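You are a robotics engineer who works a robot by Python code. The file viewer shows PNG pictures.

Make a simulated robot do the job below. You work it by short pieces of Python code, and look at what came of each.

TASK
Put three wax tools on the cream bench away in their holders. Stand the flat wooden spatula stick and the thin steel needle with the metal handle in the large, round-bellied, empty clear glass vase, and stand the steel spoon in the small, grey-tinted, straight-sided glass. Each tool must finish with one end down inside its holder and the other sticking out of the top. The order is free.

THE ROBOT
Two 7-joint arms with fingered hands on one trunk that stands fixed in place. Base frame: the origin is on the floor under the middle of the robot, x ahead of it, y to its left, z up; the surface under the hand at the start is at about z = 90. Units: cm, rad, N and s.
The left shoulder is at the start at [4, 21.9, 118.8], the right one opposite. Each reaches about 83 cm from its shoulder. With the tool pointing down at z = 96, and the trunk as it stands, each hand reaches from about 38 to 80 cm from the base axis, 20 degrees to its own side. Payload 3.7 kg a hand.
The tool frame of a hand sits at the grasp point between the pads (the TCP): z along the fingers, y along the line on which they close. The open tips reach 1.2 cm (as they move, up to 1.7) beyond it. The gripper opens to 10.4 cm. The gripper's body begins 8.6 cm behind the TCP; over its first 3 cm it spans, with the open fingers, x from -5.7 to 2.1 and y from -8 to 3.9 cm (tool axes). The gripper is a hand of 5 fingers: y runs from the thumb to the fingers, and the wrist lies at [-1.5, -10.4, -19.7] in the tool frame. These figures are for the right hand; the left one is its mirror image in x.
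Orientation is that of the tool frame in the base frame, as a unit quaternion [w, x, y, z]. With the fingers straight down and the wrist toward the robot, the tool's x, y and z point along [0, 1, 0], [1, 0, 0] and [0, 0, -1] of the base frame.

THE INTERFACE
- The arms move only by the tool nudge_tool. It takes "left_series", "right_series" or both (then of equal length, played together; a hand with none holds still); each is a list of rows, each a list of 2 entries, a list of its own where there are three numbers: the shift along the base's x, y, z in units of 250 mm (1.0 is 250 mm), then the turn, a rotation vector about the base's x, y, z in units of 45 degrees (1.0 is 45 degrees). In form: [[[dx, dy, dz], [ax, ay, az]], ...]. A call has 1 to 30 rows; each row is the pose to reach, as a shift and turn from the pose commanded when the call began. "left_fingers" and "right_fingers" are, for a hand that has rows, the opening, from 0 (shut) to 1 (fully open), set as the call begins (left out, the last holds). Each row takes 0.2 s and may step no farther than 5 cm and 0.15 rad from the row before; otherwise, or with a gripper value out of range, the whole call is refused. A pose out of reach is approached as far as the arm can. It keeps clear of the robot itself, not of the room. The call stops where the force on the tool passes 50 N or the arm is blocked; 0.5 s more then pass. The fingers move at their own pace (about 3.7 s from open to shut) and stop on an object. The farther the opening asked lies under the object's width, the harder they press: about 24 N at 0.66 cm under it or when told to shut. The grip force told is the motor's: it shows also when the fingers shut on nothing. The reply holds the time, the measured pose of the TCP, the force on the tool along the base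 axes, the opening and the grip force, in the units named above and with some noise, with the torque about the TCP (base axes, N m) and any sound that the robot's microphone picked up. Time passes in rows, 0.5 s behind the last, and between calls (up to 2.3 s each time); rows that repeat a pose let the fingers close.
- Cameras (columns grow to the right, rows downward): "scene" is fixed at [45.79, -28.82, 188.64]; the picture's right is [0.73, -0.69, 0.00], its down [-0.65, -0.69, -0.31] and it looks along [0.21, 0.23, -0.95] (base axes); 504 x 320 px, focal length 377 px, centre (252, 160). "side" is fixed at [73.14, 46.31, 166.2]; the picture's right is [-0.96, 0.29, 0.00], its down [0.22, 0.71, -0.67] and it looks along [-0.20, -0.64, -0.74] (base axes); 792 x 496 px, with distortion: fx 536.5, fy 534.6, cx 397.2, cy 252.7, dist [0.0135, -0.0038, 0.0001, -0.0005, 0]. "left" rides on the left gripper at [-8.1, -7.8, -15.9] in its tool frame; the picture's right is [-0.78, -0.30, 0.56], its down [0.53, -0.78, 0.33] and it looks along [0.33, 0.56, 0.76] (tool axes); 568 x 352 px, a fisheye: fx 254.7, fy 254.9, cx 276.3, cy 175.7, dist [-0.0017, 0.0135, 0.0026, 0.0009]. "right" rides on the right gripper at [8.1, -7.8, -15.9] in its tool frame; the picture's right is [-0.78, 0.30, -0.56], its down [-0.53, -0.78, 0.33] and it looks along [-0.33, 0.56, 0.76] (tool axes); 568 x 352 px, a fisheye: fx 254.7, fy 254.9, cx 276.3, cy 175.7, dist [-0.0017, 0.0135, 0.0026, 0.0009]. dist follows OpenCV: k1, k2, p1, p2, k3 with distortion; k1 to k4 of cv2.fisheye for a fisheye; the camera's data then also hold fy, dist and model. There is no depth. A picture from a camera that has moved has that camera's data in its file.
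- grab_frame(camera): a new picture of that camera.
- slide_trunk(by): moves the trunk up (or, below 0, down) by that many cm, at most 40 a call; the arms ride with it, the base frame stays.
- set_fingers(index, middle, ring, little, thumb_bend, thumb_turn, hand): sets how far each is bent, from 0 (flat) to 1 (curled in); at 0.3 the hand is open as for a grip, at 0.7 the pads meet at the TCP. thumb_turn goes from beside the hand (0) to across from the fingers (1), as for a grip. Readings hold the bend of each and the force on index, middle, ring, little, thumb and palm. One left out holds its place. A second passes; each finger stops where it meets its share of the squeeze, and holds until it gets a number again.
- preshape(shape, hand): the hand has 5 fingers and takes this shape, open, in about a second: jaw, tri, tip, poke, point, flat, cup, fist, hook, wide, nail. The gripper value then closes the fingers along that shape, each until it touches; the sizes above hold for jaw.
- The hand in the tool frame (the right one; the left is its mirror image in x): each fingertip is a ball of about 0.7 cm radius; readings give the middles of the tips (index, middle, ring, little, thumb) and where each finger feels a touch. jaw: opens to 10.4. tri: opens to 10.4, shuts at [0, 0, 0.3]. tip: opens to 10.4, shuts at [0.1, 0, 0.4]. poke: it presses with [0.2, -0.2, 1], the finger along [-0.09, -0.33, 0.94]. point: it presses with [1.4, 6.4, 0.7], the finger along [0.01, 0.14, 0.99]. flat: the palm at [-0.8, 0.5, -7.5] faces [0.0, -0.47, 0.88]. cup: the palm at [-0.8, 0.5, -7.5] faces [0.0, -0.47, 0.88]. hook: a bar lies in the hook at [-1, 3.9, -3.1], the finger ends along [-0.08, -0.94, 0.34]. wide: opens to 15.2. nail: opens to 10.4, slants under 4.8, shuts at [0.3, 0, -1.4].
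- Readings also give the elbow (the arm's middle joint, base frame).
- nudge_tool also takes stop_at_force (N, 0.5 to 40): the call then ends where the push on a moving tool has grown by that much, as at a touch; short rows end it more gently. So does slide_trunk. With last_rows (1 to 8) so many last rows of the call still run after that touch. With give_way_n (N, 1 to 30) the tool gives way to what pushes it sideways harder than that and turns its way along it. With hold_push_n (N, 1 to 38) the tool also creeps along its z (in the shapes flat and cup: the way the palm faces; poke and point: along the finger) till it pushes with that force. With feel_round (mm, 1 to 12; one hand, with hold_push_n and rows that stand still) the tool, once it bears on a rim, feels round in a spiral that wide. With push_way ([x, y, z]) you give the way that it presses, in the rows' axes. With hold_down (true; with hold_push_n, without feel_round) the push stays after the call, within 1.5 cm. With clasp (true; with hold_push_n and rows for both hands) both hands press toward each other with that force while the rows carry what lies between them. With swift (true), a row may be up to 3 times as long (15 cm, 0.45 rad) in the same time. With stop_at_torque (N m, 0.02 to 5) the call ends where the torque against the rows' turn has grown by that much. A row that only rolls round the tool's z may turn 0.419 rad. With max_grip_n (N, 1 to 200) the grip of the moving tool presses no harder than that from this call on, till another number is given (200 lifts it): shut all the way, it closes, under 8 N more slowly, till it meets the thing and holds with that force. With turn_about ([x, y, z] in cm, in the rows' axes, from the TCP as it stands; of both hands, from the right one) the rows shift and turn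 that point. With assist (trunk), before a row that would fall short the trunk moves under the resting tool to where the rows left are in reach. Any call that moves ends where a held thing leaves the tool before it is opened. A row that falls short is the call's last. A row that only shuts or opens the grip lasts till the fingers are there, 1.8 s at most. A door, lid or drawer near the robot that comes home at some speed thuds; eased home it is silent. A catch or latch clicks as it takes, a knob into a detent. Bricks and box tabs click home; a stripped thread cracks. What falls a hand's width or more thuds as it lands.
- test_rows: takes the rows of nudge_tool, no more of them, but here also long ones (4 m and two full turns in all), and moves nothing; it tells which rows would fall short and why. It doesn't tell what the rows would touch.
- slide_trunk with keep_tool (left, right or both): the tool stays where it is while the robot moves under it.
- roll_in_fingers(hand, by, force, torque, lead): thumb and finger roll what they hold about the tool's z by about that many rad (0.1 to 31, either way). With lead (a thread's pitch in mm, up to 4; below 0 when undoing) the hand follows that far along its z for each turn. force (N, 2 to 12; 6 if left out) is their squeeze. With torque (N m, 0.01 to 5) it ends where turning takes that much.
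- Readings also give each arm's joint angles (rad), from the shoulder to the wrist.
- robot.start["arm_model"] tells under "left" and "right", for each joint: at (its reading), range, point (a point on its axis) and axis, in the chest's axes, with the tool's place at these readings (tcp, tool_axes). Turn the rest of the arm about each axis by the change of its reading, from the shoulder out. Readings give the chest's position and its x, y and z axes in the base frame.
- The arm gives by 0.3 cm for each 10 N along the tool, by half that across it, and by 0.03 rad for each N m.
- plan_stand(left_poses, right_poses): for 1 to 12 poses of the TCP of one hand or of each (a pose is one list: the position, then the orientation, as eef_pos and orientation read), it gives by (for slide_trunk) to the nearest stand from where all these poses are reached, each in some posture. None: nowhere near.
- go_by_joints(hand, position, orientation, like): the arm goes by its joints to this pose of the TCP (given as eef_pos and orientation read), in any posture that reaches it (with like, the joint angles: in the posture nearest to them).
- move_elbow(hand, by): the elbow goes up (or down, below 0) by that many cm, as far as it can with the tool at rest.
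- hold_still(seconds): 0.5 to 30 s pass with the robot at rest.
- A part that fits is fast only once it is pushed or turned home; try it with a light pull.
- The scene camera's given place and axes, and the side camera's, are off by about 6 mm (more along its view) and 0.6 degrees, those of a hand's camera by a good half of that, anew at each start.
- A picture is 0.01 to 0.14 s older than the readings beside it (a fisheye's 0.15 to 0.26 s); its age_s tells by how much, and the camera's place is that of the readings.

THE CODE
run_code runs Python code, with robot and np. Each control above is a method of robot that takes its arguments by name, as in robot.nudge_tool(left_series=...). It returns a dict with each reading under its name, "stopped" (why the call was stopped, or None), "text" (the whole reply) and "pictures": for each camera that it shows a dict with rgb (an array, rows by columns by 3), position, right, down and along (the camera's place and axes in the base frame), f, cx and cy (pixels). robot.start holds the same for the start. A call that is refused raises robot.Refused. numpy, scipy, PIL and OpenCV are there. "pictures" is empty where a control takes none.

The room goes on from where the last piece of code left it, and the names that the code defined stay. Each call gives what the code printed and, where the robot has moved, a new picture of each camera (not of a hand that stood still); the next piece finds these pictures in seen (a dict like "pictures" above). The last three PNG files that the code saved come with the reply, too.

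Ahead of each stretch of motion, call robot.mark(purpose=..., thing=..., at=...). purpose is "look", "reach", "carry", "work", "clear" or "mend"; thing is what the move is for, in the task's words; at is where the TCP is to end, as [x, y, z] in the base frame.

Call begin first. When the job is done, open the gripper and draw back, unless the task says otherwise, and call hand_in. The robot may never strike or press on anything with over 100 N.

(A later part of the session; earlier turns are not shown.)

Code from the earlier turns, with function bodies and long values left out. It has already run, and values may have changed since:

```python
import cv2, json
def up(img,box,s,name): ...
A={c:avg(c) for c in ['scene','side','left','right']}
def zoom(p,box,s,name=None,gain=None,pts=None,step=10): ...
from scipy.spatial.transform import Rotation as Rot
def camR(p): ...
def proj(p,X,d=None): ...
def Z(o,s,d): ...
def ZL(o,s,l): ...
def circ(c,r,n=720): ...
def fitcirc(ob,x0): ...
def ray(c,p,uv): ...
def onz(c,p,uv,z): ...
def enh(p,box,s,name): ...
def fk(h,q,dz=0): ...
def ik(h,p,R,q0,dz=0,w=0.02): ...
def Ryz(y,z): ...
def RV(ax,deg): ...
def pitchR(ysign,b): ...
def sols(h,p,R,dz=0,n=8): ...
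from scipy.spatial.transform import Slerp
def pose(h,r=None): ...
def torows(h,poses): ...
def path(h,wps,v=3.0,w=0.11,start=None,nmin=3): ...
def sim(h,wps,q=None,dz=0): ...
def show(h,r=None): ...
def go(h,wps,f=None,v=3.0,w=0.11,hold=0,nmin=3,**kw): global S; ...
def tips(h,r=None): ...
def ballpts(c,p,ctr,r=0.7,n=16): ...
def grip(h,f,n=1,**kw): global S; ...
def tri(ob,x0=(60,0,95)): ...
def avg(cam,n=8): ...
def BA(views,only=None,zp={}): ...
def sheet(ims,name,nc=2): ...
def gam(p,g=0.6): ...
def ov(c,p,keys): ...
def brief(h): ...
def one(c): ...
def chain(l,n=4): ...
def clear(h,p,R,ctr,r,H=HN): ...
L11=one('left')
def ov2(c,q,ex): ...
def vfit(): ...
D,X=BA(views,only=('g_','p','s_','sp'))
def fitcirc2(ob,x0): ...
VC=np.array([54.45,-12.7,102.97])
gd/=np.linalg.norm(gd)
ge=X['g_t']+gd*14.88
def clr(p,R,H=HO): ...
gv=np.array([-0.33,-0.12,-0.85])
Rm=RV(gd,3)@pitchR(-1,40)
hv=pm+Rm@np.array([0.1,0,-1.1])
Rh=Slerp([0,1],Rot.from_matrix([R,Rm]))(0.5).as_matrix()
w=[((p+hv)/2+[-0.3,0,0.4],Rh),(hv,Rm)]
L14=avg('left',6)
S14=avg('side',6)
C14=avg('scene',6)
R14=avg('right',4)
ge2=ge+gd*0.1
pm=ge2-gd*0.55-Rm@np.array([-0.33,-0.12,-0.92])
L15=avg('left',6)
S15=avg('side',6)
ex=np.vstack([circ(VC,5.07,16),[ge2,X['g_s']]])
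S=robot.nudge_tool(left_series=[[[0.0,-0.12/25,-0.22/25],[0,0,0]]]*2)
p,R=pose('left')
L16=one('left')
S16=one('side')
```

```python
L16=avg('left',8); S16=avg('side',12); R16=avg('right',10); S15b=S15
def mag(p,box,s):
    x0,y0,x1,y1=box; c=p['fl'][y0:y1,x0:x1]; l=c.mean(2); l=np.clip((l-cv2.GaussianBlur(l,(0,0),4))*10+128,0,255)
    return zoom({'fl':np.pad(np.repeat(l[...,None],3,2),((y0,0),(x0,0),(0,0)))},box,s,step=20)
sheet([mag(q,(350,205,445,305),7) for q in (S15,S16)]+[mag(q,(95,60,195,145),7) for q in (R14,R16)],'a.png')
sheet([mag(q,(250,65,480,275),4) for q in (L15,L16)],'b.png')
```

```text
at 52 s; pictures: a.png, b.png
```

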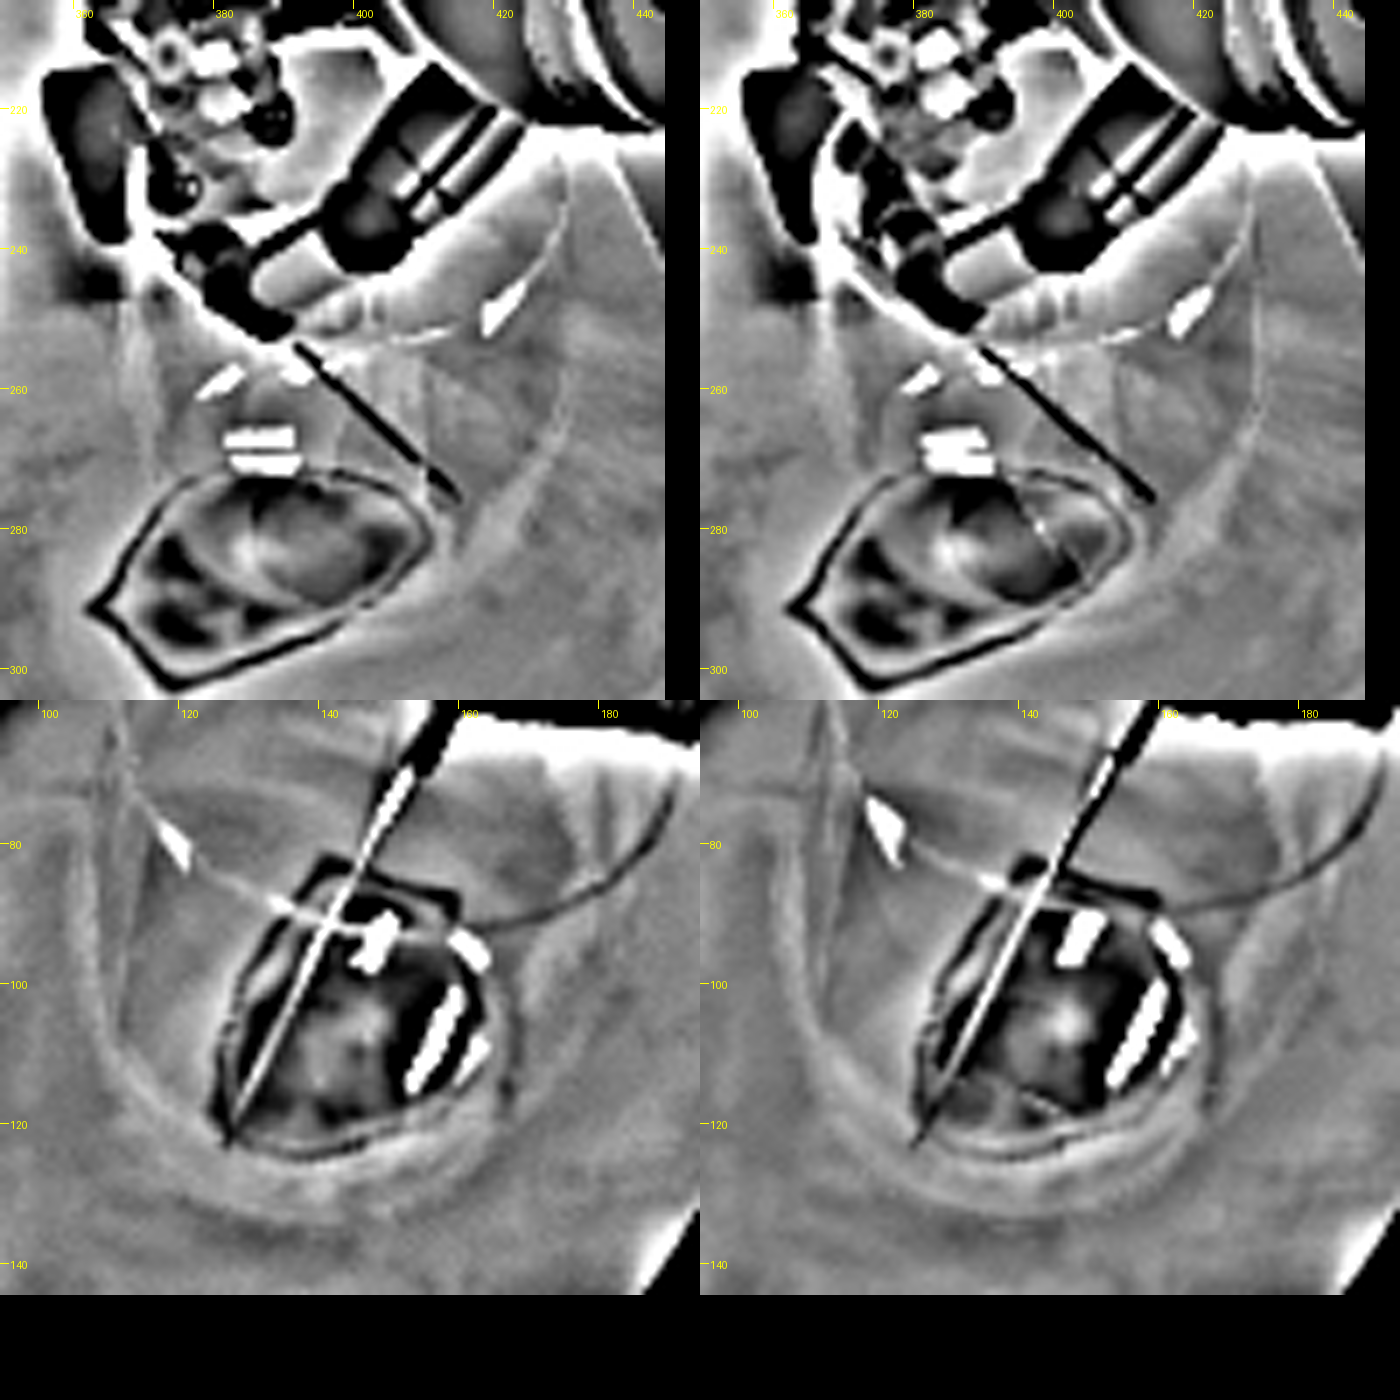

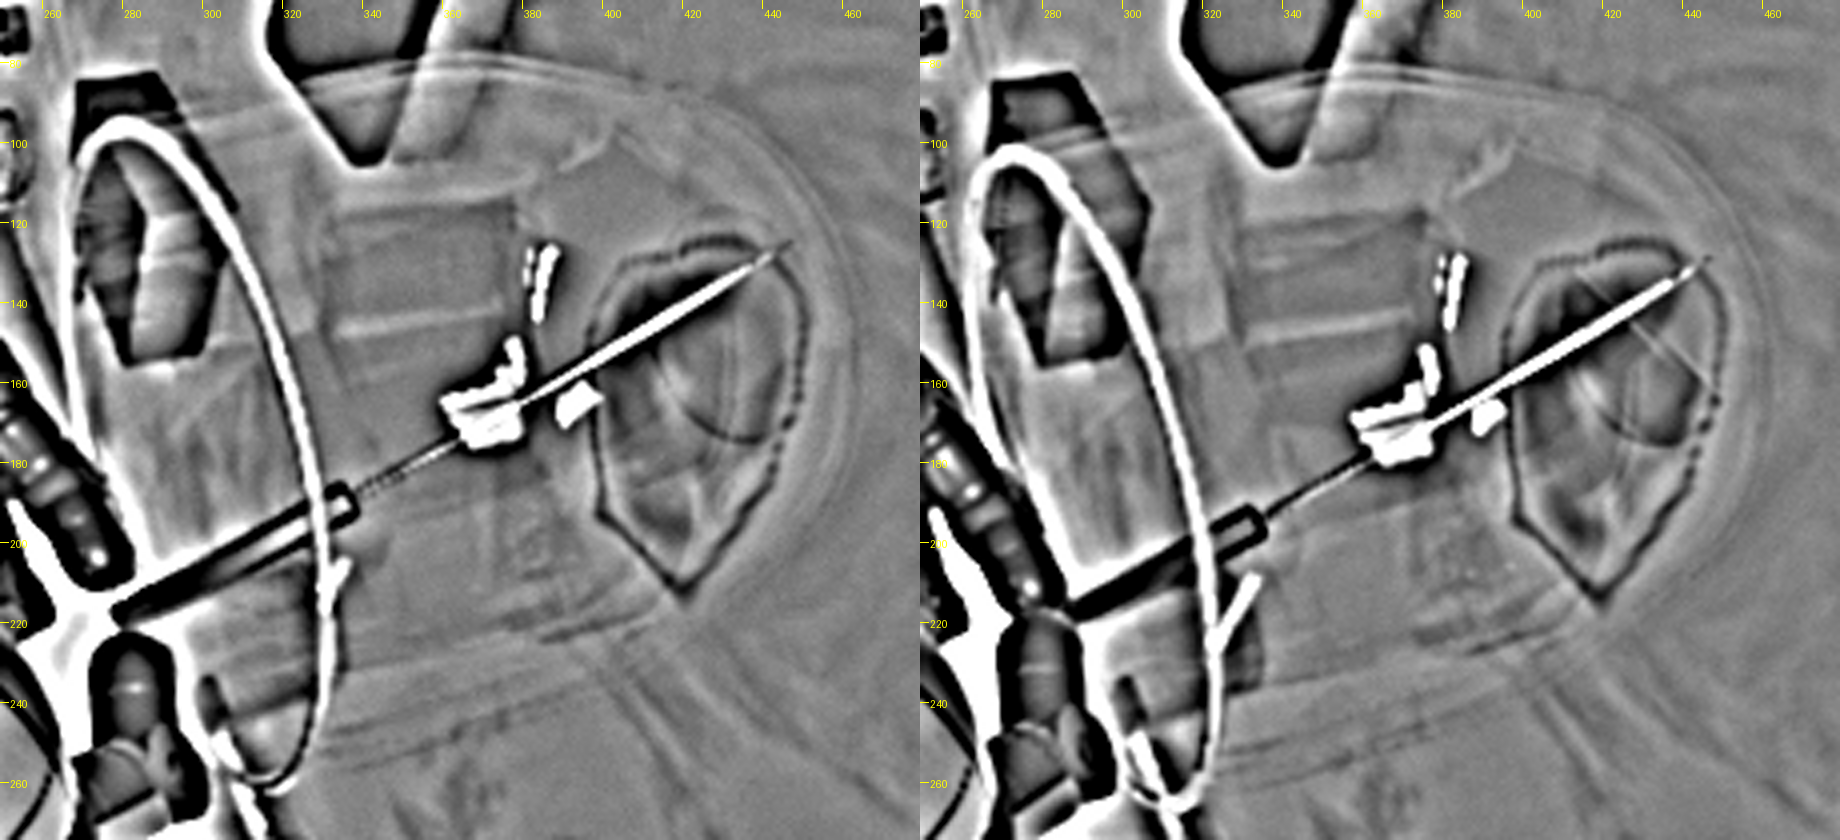

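```python
def handcam(h):
    # the hand camera in the tool frame, averaged over the start reading
    p0,R0=pose(h,robot.start); q=dict(A[h])
    s=1 if h=='right' else -1
    q['position']=np.array([8.1*s,-7.8,-15.85])
    for k in('right','down','along'): q[k]=R0.T@np.array(A[h][k])
    return q
HC=handcam('left'); print(HC['right'],HC['down'],HC['along'])
print('balls in picture',proj(HC,np.array(S['left_fingertips'])[[0,4]],D['left']))
sheet([zoom(gam(L16),(255,175,345,265),9,gain=(0.5,99.9)),zoom(gam(S16,0.5),(355,212,400,257),18,gain=(0.5,99.9)),zoom(gam(R16),(115,50,195,130),10,gain=(0.5,99.9)),zoom(gam(S15,0.5),(355,212,400,257),18,gain=(0.5,99.9))],'a.png')
p,R=pose('left')
a,e1=tri([('left',L16,(446,128.8)),('side',S16,(415,276.7)),('right',R16,(124.6,123.5))]); b,e2=tri([('left',L16,(335.3,195.2)),('right',R16,(155,67))])
d=(b-a)/np.linalg.norm(b-a); print(a,b,e1,e2,R.T@(b+d*5.05-p))
dip,e=tri([('left',L15,(266,181)),('side',S15,(368.5,222.5))]); print('DIP',dip,e,np.linalg.norm(dip[:2]-VC[:2]))
```

```text
[-0.777 -0.295  0.556] [ 0.534 -0.776  0.336] [0.332 0.557 0.761]
balls in picture [[277.123 212.731]
 [279.465 227.46 ]]
[ 51.576 -12.246  90.889] [ 56.991 -12.258  99.124] 1.3 0.7 [ 0.523 -0.092 -0.545]
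DIP [ 58.917 -15.762 103.227] 0.1 5.415890083499384
at 52 s; pictures: a.png
```

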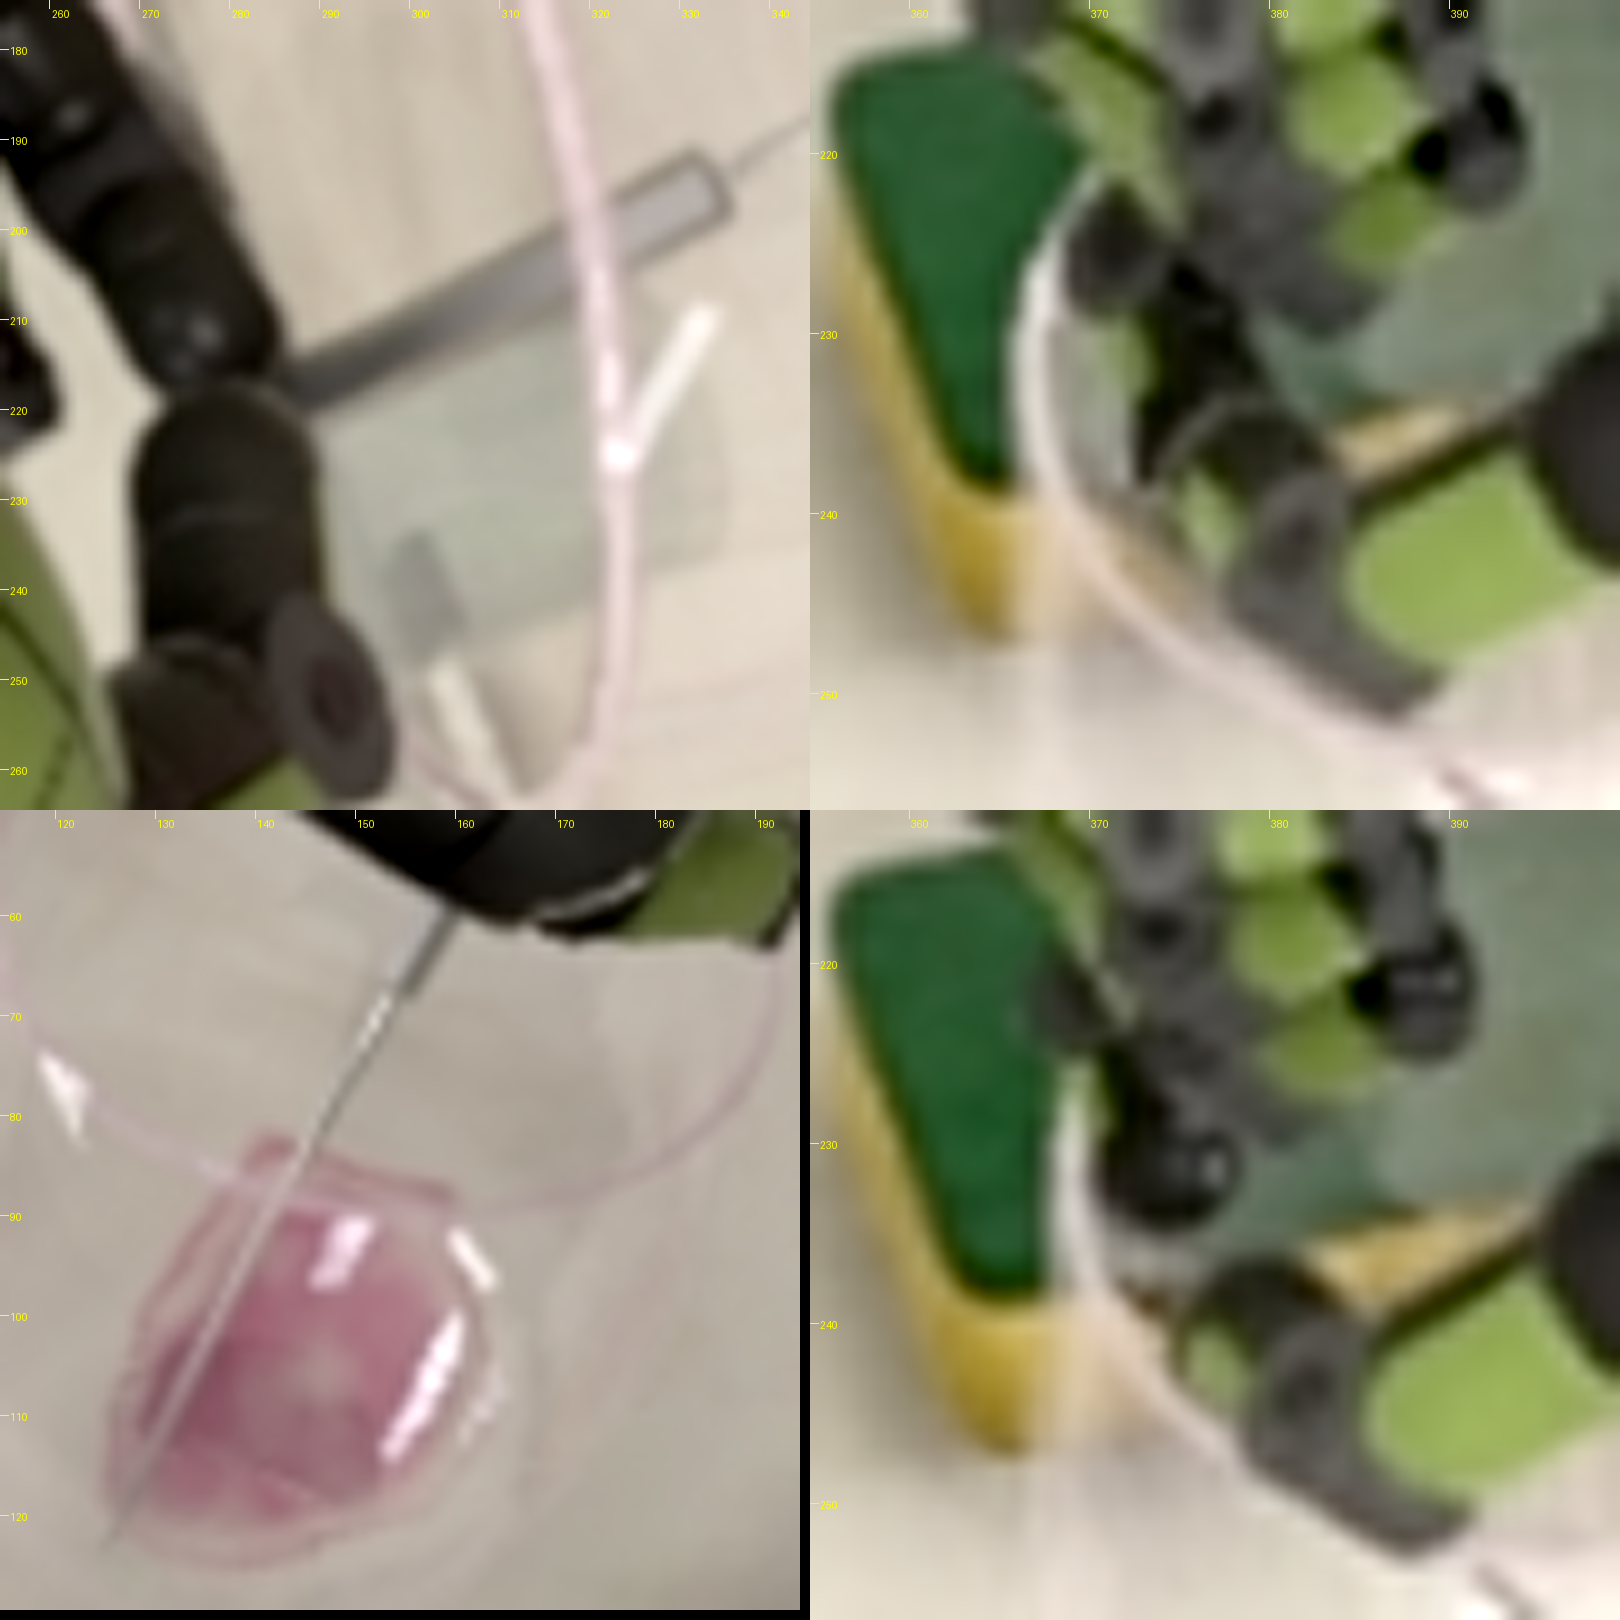

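```python
grip('left',0.052,n=1); brief('left')
L17=avg('left',4); S17=avg('side',6); R17=avg('right',5)
sheet([zoom(gam(L17),(255,175,345,265),9,gain=(0.5,99.9)),zoom(gam(S17,0.5),(355,212,400,257),18,gain=(0.5,99.9)),zoom(gam(R17),(115,50,195,130),10,gain=(0.5,99.9)),zoom(gam(L17),(380,100,470,190),9,gain=(0.5,99.9))],'a.png')
```

```text
52.6 None pos [59.86, -12.34, 102.6] F [-0.7, -0.3, -0.8] [-0.28, -0.16, 0.45] open 0.71 grip 0.0 ff [0.4, 0.0, 0.0, 0.0, 0.0, 0.0] tips [-0.3, 1.04, -1.38] [-0.17, -1.07, -1.59] {'left_touch': [[0.1, 0.54, -0.8], None, None, None, None]}
at 53 s; pictures: scene, left, side, a.png
```

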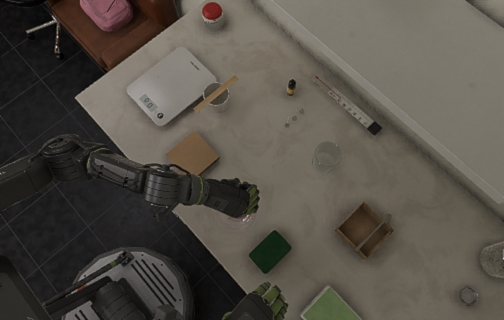

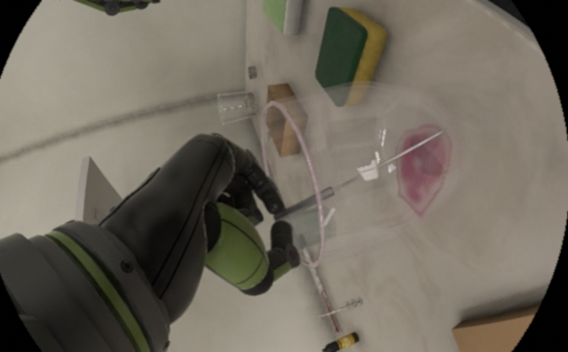

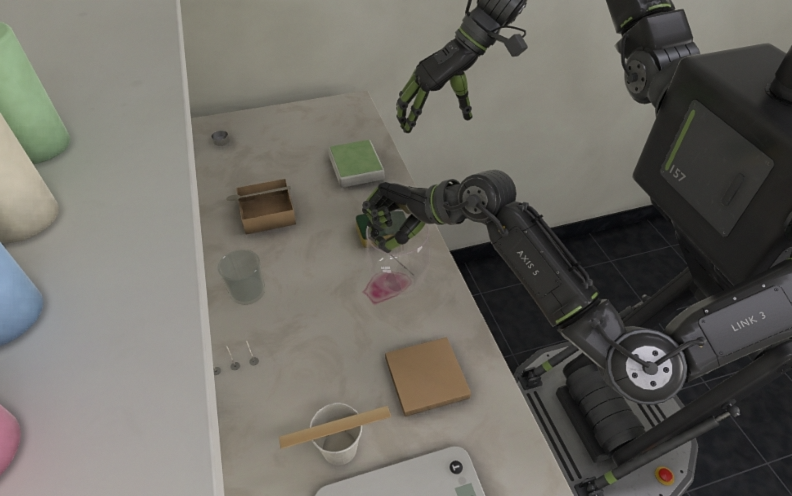

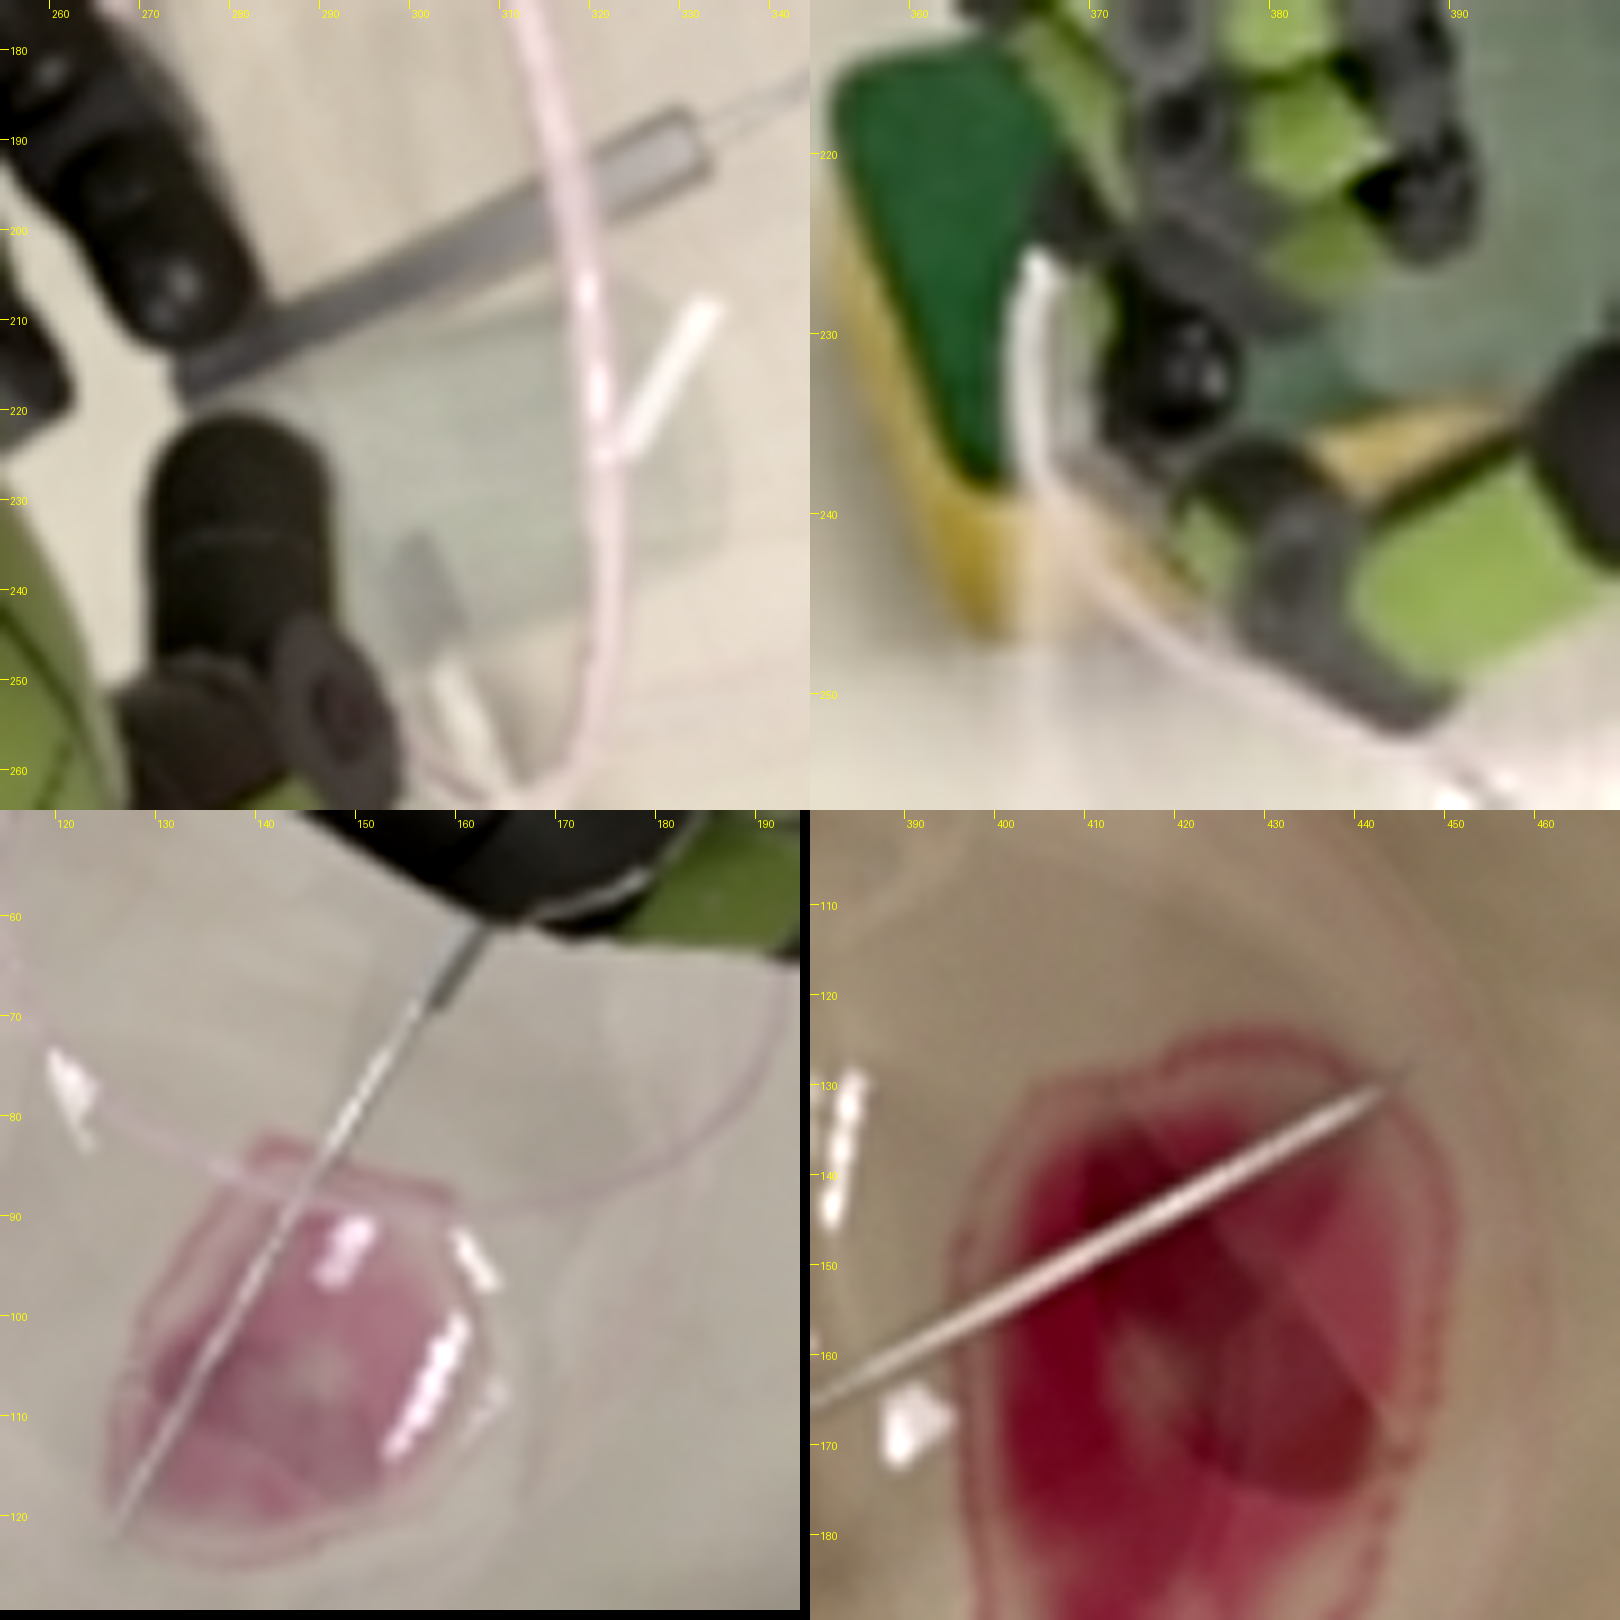

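```python
def Hop(o):
    s=(o-1.04)/2
    return np.vstack([chain([(-0.35,1.19+s,-1.4,.58),(-0.45,3.1+s*0.9,-1.75-0.2*(-s),.7),(-0.8,3.9+s*.6,-4.2,.9),(-1.1,2.2,-8.6,1.3)]),
     chain([(-0.25,-1.36-s,-1.5,.72),(-0.2,-3.45-s*0.9,-2.3,.85),(-0.3,-4.4,-5.5,1.2)])])
def clr(p,R,o=0.7,full=False):
    H=Hop(o); Q=p+H[:,:3]@R.T; rad=np.hypot(Q[:,0]-VC[0],Q[:,1]-VC[1]); dr=np.maximum(np.maximum(4.85-rad,rad-5.25),0)
    c=np.hypot(dr,np.maximum(Q[:,2]-103.0,0))-H[:,3]; return c[:12].min().round(2).item(),c[12:].min().round(2).item()
print('free',clr(np.array([59.73,-12.09,102.94]),Rm,1.04),'touch',clr(np.array([59.82,-12.33,102.87]),Rm,1.04))
ge3=ge2-0.1*Rm[:,2]
for yy in (0,-0.5):
  g=ge3+[0,yy,0]; dd=(g-X['g_t'])/np.linalg.norm(g-X['g_t'])
  for b in (34,40,47,55):
    row=[]
    for s,zz in ((0.4,-1.05),(0.55,-1.05),(0.55,-1.2)):
        f=lambda a:(g-dd*s-RV(dd,a)@pitchR(-1,b)@np.array([-0.3,-0.05,zz]),RV(dd,a)@pitchR(-1,b))
        a=max(range(-20,21),key=lambda a:min(clr(*f(a)))); row.append((s,zz,a,min(clr(*f(a))),f(a)[0].round(2).tolist()))
    print(yy,b,row)
```

```text
free (-0.01, 0.18) touch (-0.13, 0.14)
0 34 [(0.4, -1.05, -1, 0.0, [59.91, -12.24, 102.96]), (0.55, -1.05, -1, -0.06, [59.83, -12.24, 102.83]), (0.55, -1.2, -1, -0.19, [59.96, -12.24, 102.75])]
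0 40 [(0.4, -1.05, 0, 0.03, [59.87, -12.22, 102.85]), (0.55, -1.05, 0, -0.03, [59.79, -12.22, 102.72]), (0.55, -1.2, 0, -0.17, [59.91, -12.22, 102.63])]
0 47 [(0.4, -1.05, 1, 0.06, [59.81, -12.2, 102.74]), (0.55, -1.05, 0, -0.02, [59.73, -12.22, 102.61]), (0.55, -1.2, 0, -0.17, [59.83, -12.22, 102.5])]
0 55 [(0.4, -1.05, 2, 0.08, [59.72, -12.18, 102.61]), (0.55, -1.05, 1, -0.01, [59.64, -12.2, 102.48]), (0.55, -1.2, 1, -0.15, [59.73, -12.2, 102.36])]
-0.5 34 [(0.4, -1.05, -4, 0.04, [59.9, -12.78, 102.96]), (0.55, -1.05, -4, -0.06, [59.83, -12.78, 102.83]), (0.55, -1.2, -4, -0.17, [59.95, -12.79, 102.75])]
-0.5 40 [(0.4, -1.05, -3, 0.06, [59.86, -12.76, 102.86]), (0.55, -1.05, -4, 0.0, [59.79, -12.78, 102.73]), (0.55, -1.2, -4, -0.13, [59.9, -12.79, 102.63])]
-0.5 47 [(0.4, -1.05, -2, 0.09, [59.8, -12.75, 102.74]), (0.55, -1.05, -3, 0.02, [59.73, -12.76, 102.61]), (0.55, -1.2, -3, -0.12, [59.83, -12.77, 102.5])]
-0.5 55 [(0.4, -1.05, -1, 0.11, [59.72, -12.73, 102.61]), (0.55, -1.05, -2, 0.03, [59.64, -12.74, 102.48]), (0.55, -1.2, -2, -0.11, [59.73, -12.75, 102.36])]
at 53 s; pictures: none, as the robot has not moved
```

```python
rv=gd*(-5/45)
S=robot.nudge_tool(left_series=[[(np.array([0,-0.4,0.22])/25*s).tolist(),(rv*s).tolist()] for s in (0.33,0.67,1,1)]); brief('left')
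L18=avg('left',4); S18=avg('side',6); R18=avg('right',5)
def four(L,Sd,Rr): sheet([zoom(gam(L),(255,175,345,265),9,gain=(0.5,99.9)),zoom(gam(Sd,0.5),(355,212,400,257),18,gain=(0.5,99.9)),zoom(gam(Rr),(115,50,195,130),10,gain=(0.5,99.9)),zoom(gam(L),(380,100,470,190),9,gain=(0.5,99.9))],'a.png')
four(L18,S18,R18)
```

```text
53.8 None pos [59.93, -12.65, 102.93] F [-0.3, 0.0, 0.5] None open 0.67 grip 0.1 ff [0.0, 0.0, 0.0, 0.0, 0.0, 0.0] tips [-0.35, 1.02, -1.31] [-0.17, -1.07, -1.59] {}
at 54 s; pictures: scene, left, side, a.png
```

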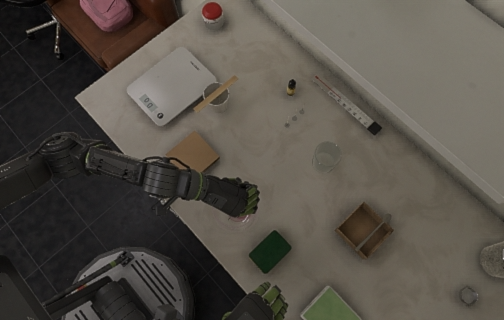

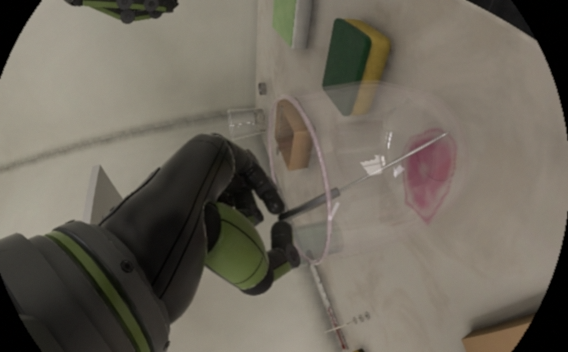

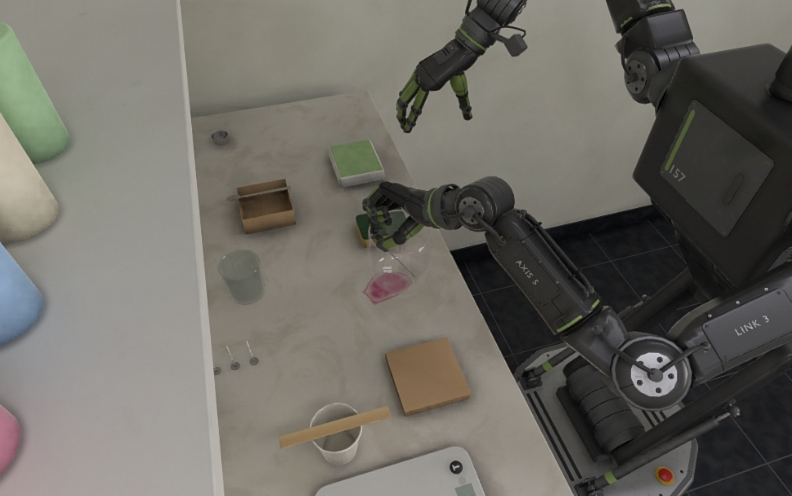

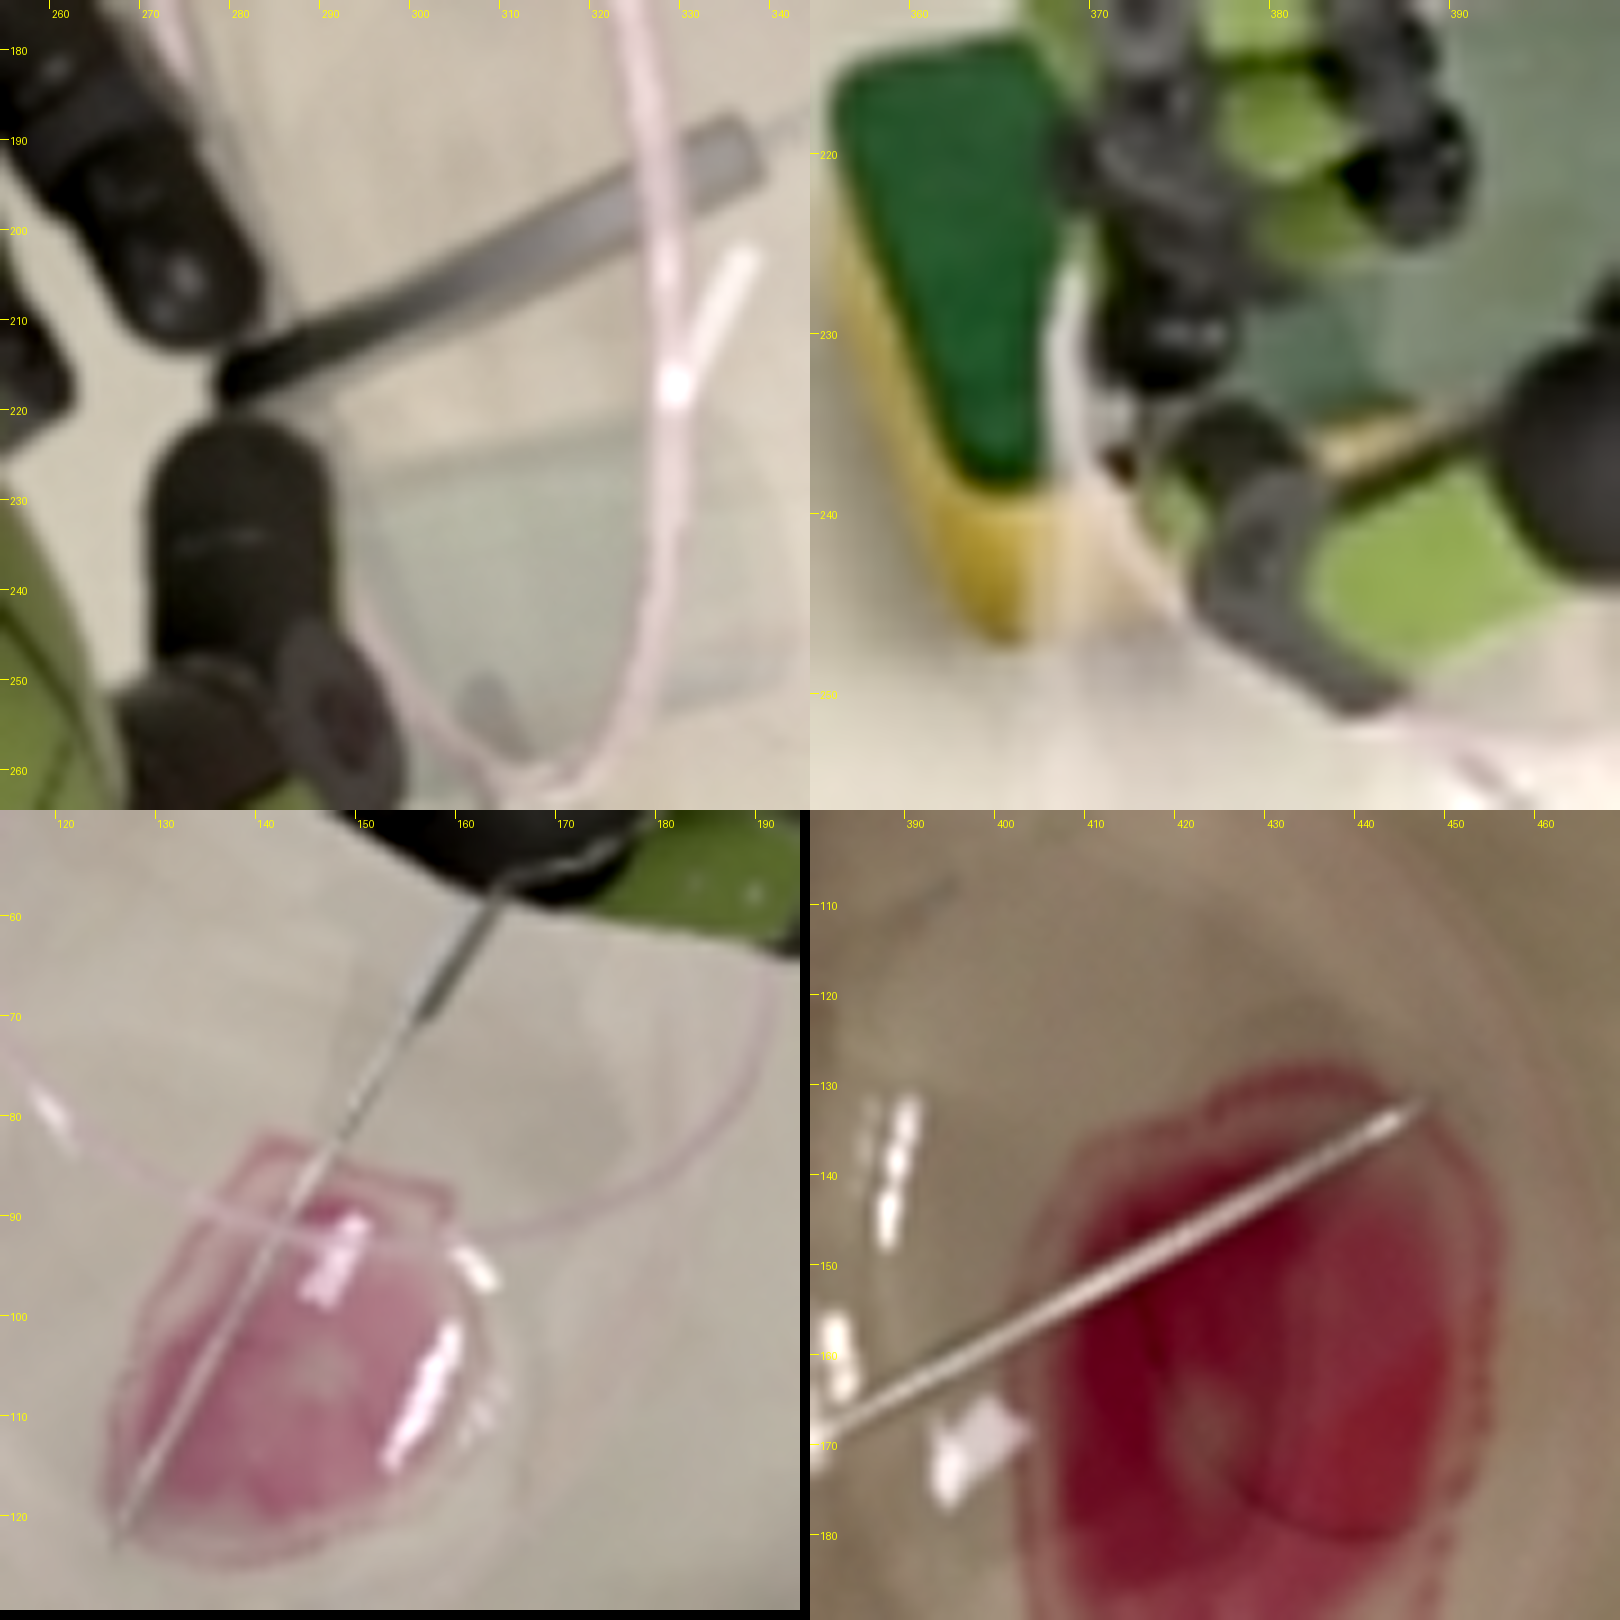

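```python
S=robot.nudge_tool(left_series=[[[-0.03/25,0,-0.13/25],[0,0,0]]]); brief('left')
grip('left',0.0,n=1,max_grip_n=5); brief('left')
L19=one('left'); S19=one('side'); R19=one('right'); four(L19,S19,R19)
```

```text
54.2 None pos [59.81, -12.66, 102.85] F [0.7, 0.0, -0.7] None open 0.66 grip 0.1 ff [0.0, 0.1, 0.0, 0.1, 0.0, 0.0] tips [-0.29, 0.95, -1.37] [-0.17, -1.07, -1.59] {}
55.3 None pos [59.81, -12.67, 102.87] F [-0.2, -0.5, 0.2] [-0.11, 0.15, 0.41] open 0.1 grip 4.5 ff [4.5, 0.1, 0.0, 0.0, 4.3, 0.0] tips [-0.41, 0.75, -1.29] [-0.29, -1.0, -1.53] {'left_touch': [[-0.05, 0.09, -0.81], None, None, None, [0.05, -0.4, -0.72]]}
at 55 s; pictures: scene, left, side, a.png
```

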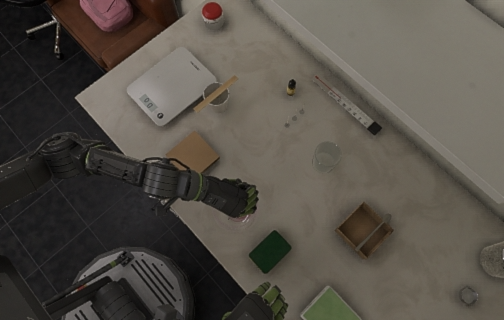

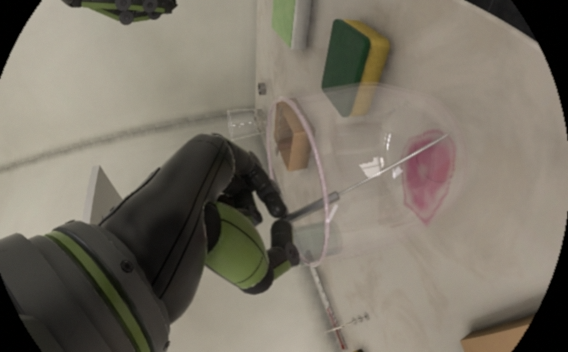

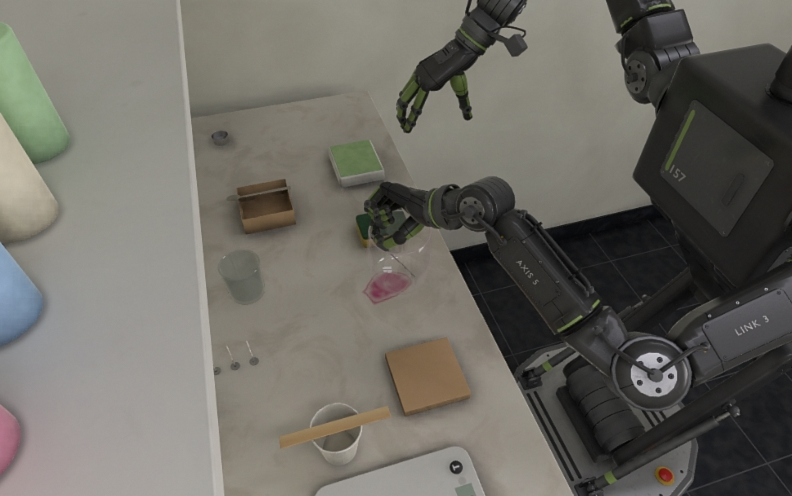

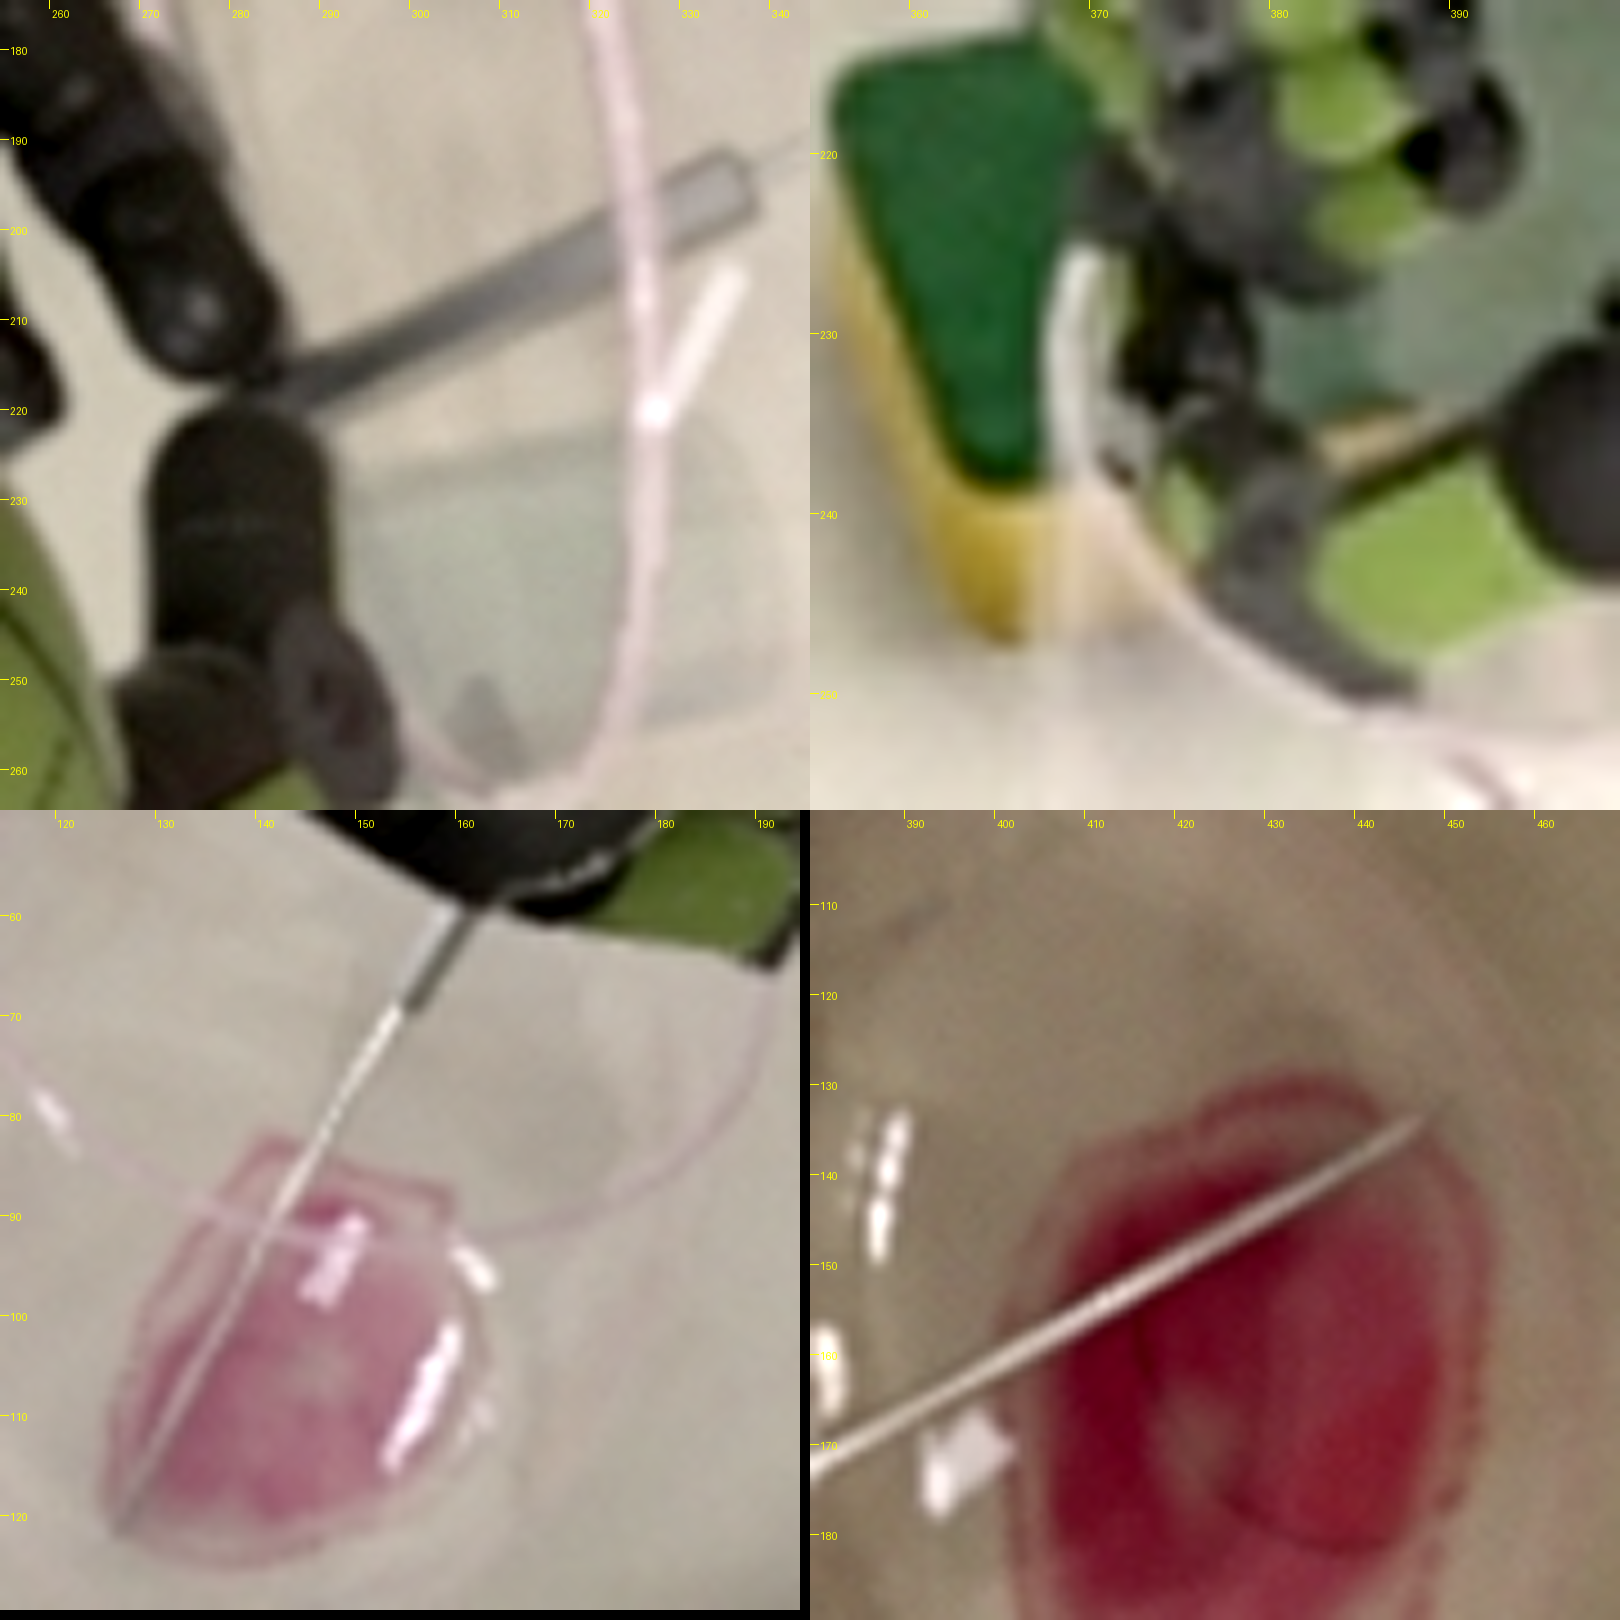

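```python
p,R=pose('left'); top0=np.array([59.1,-12.45,103.5]); tl=R.T@(top0-p); print(tl)
Rg=RV([0,0,1],3)@pitchR(-1,20); sl=Slerp([0,1],Rot.from_matrix([R,Rg])); ps=[]
for s in (0.04,0.12,0.24,0.38,0.52,0.66,0.8,0.91,0.97,1,1):
    th=np.radians(30.7-20*s); z=90.7+14.9*np.cos(th)+0.25*min(1,5*s)
    t=np.array([58.83-0.08*min(1,3*s)+(z-103.05)*np.tan(th),-12.45+0.3*s,z]); Rk=sl(s).as_matrix(); ps.append((t-Rk@tl,Rk))
print([min(clr(a,b,0.1)) for a,b in ps])
robot.mark(purpose='mend',thing='thin steel needle with the metal handle',at=ps[-1][0].round(1).tolist())
S=robot.nudge_tool(left_series=torows('left',ps)); brief('left')
def three():
    L,Sd,Rr=avg('left',2),avg('side',3),avg('right',3)
    zoom(gam(L),(240,90,500,280),6,'a.png',gain=(0.5,99.9)); sheet([zoom(gam(Sd),(350,200,440,300),9,gain=(0.5,99.9)),zoom(gam(Rr),(105,40,195,140),9,gain=(0.5,99.9))],'b.png'); return L,Sd,Rr
L20,S20,R20=three()
```

```text
[ 0.022 -0.192 -0.955]
[0.27, 0.46, 0.77, 1.03, 1.26, 1.45, 1.6, 1.7, 1.74, 1.76, 1.76]
57.7 None pos [60.11, -12.36, 105.12] F [-0.3, 0.4, -0.1] None open 0.09 grip 5.0 ff [4.6, 0.1, 0.0, 0.1, 4.5, 0.1] tips [-0.41, 0.75, -1.29] [-0.29, -0.96, -1.52] {'left_touch': [[0.0, 0.22, -0.82], None, None, None, [0.04, -0.34, -0.7]]}
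at 58 s; pictures: scene, left, side, a.png, b.png
```

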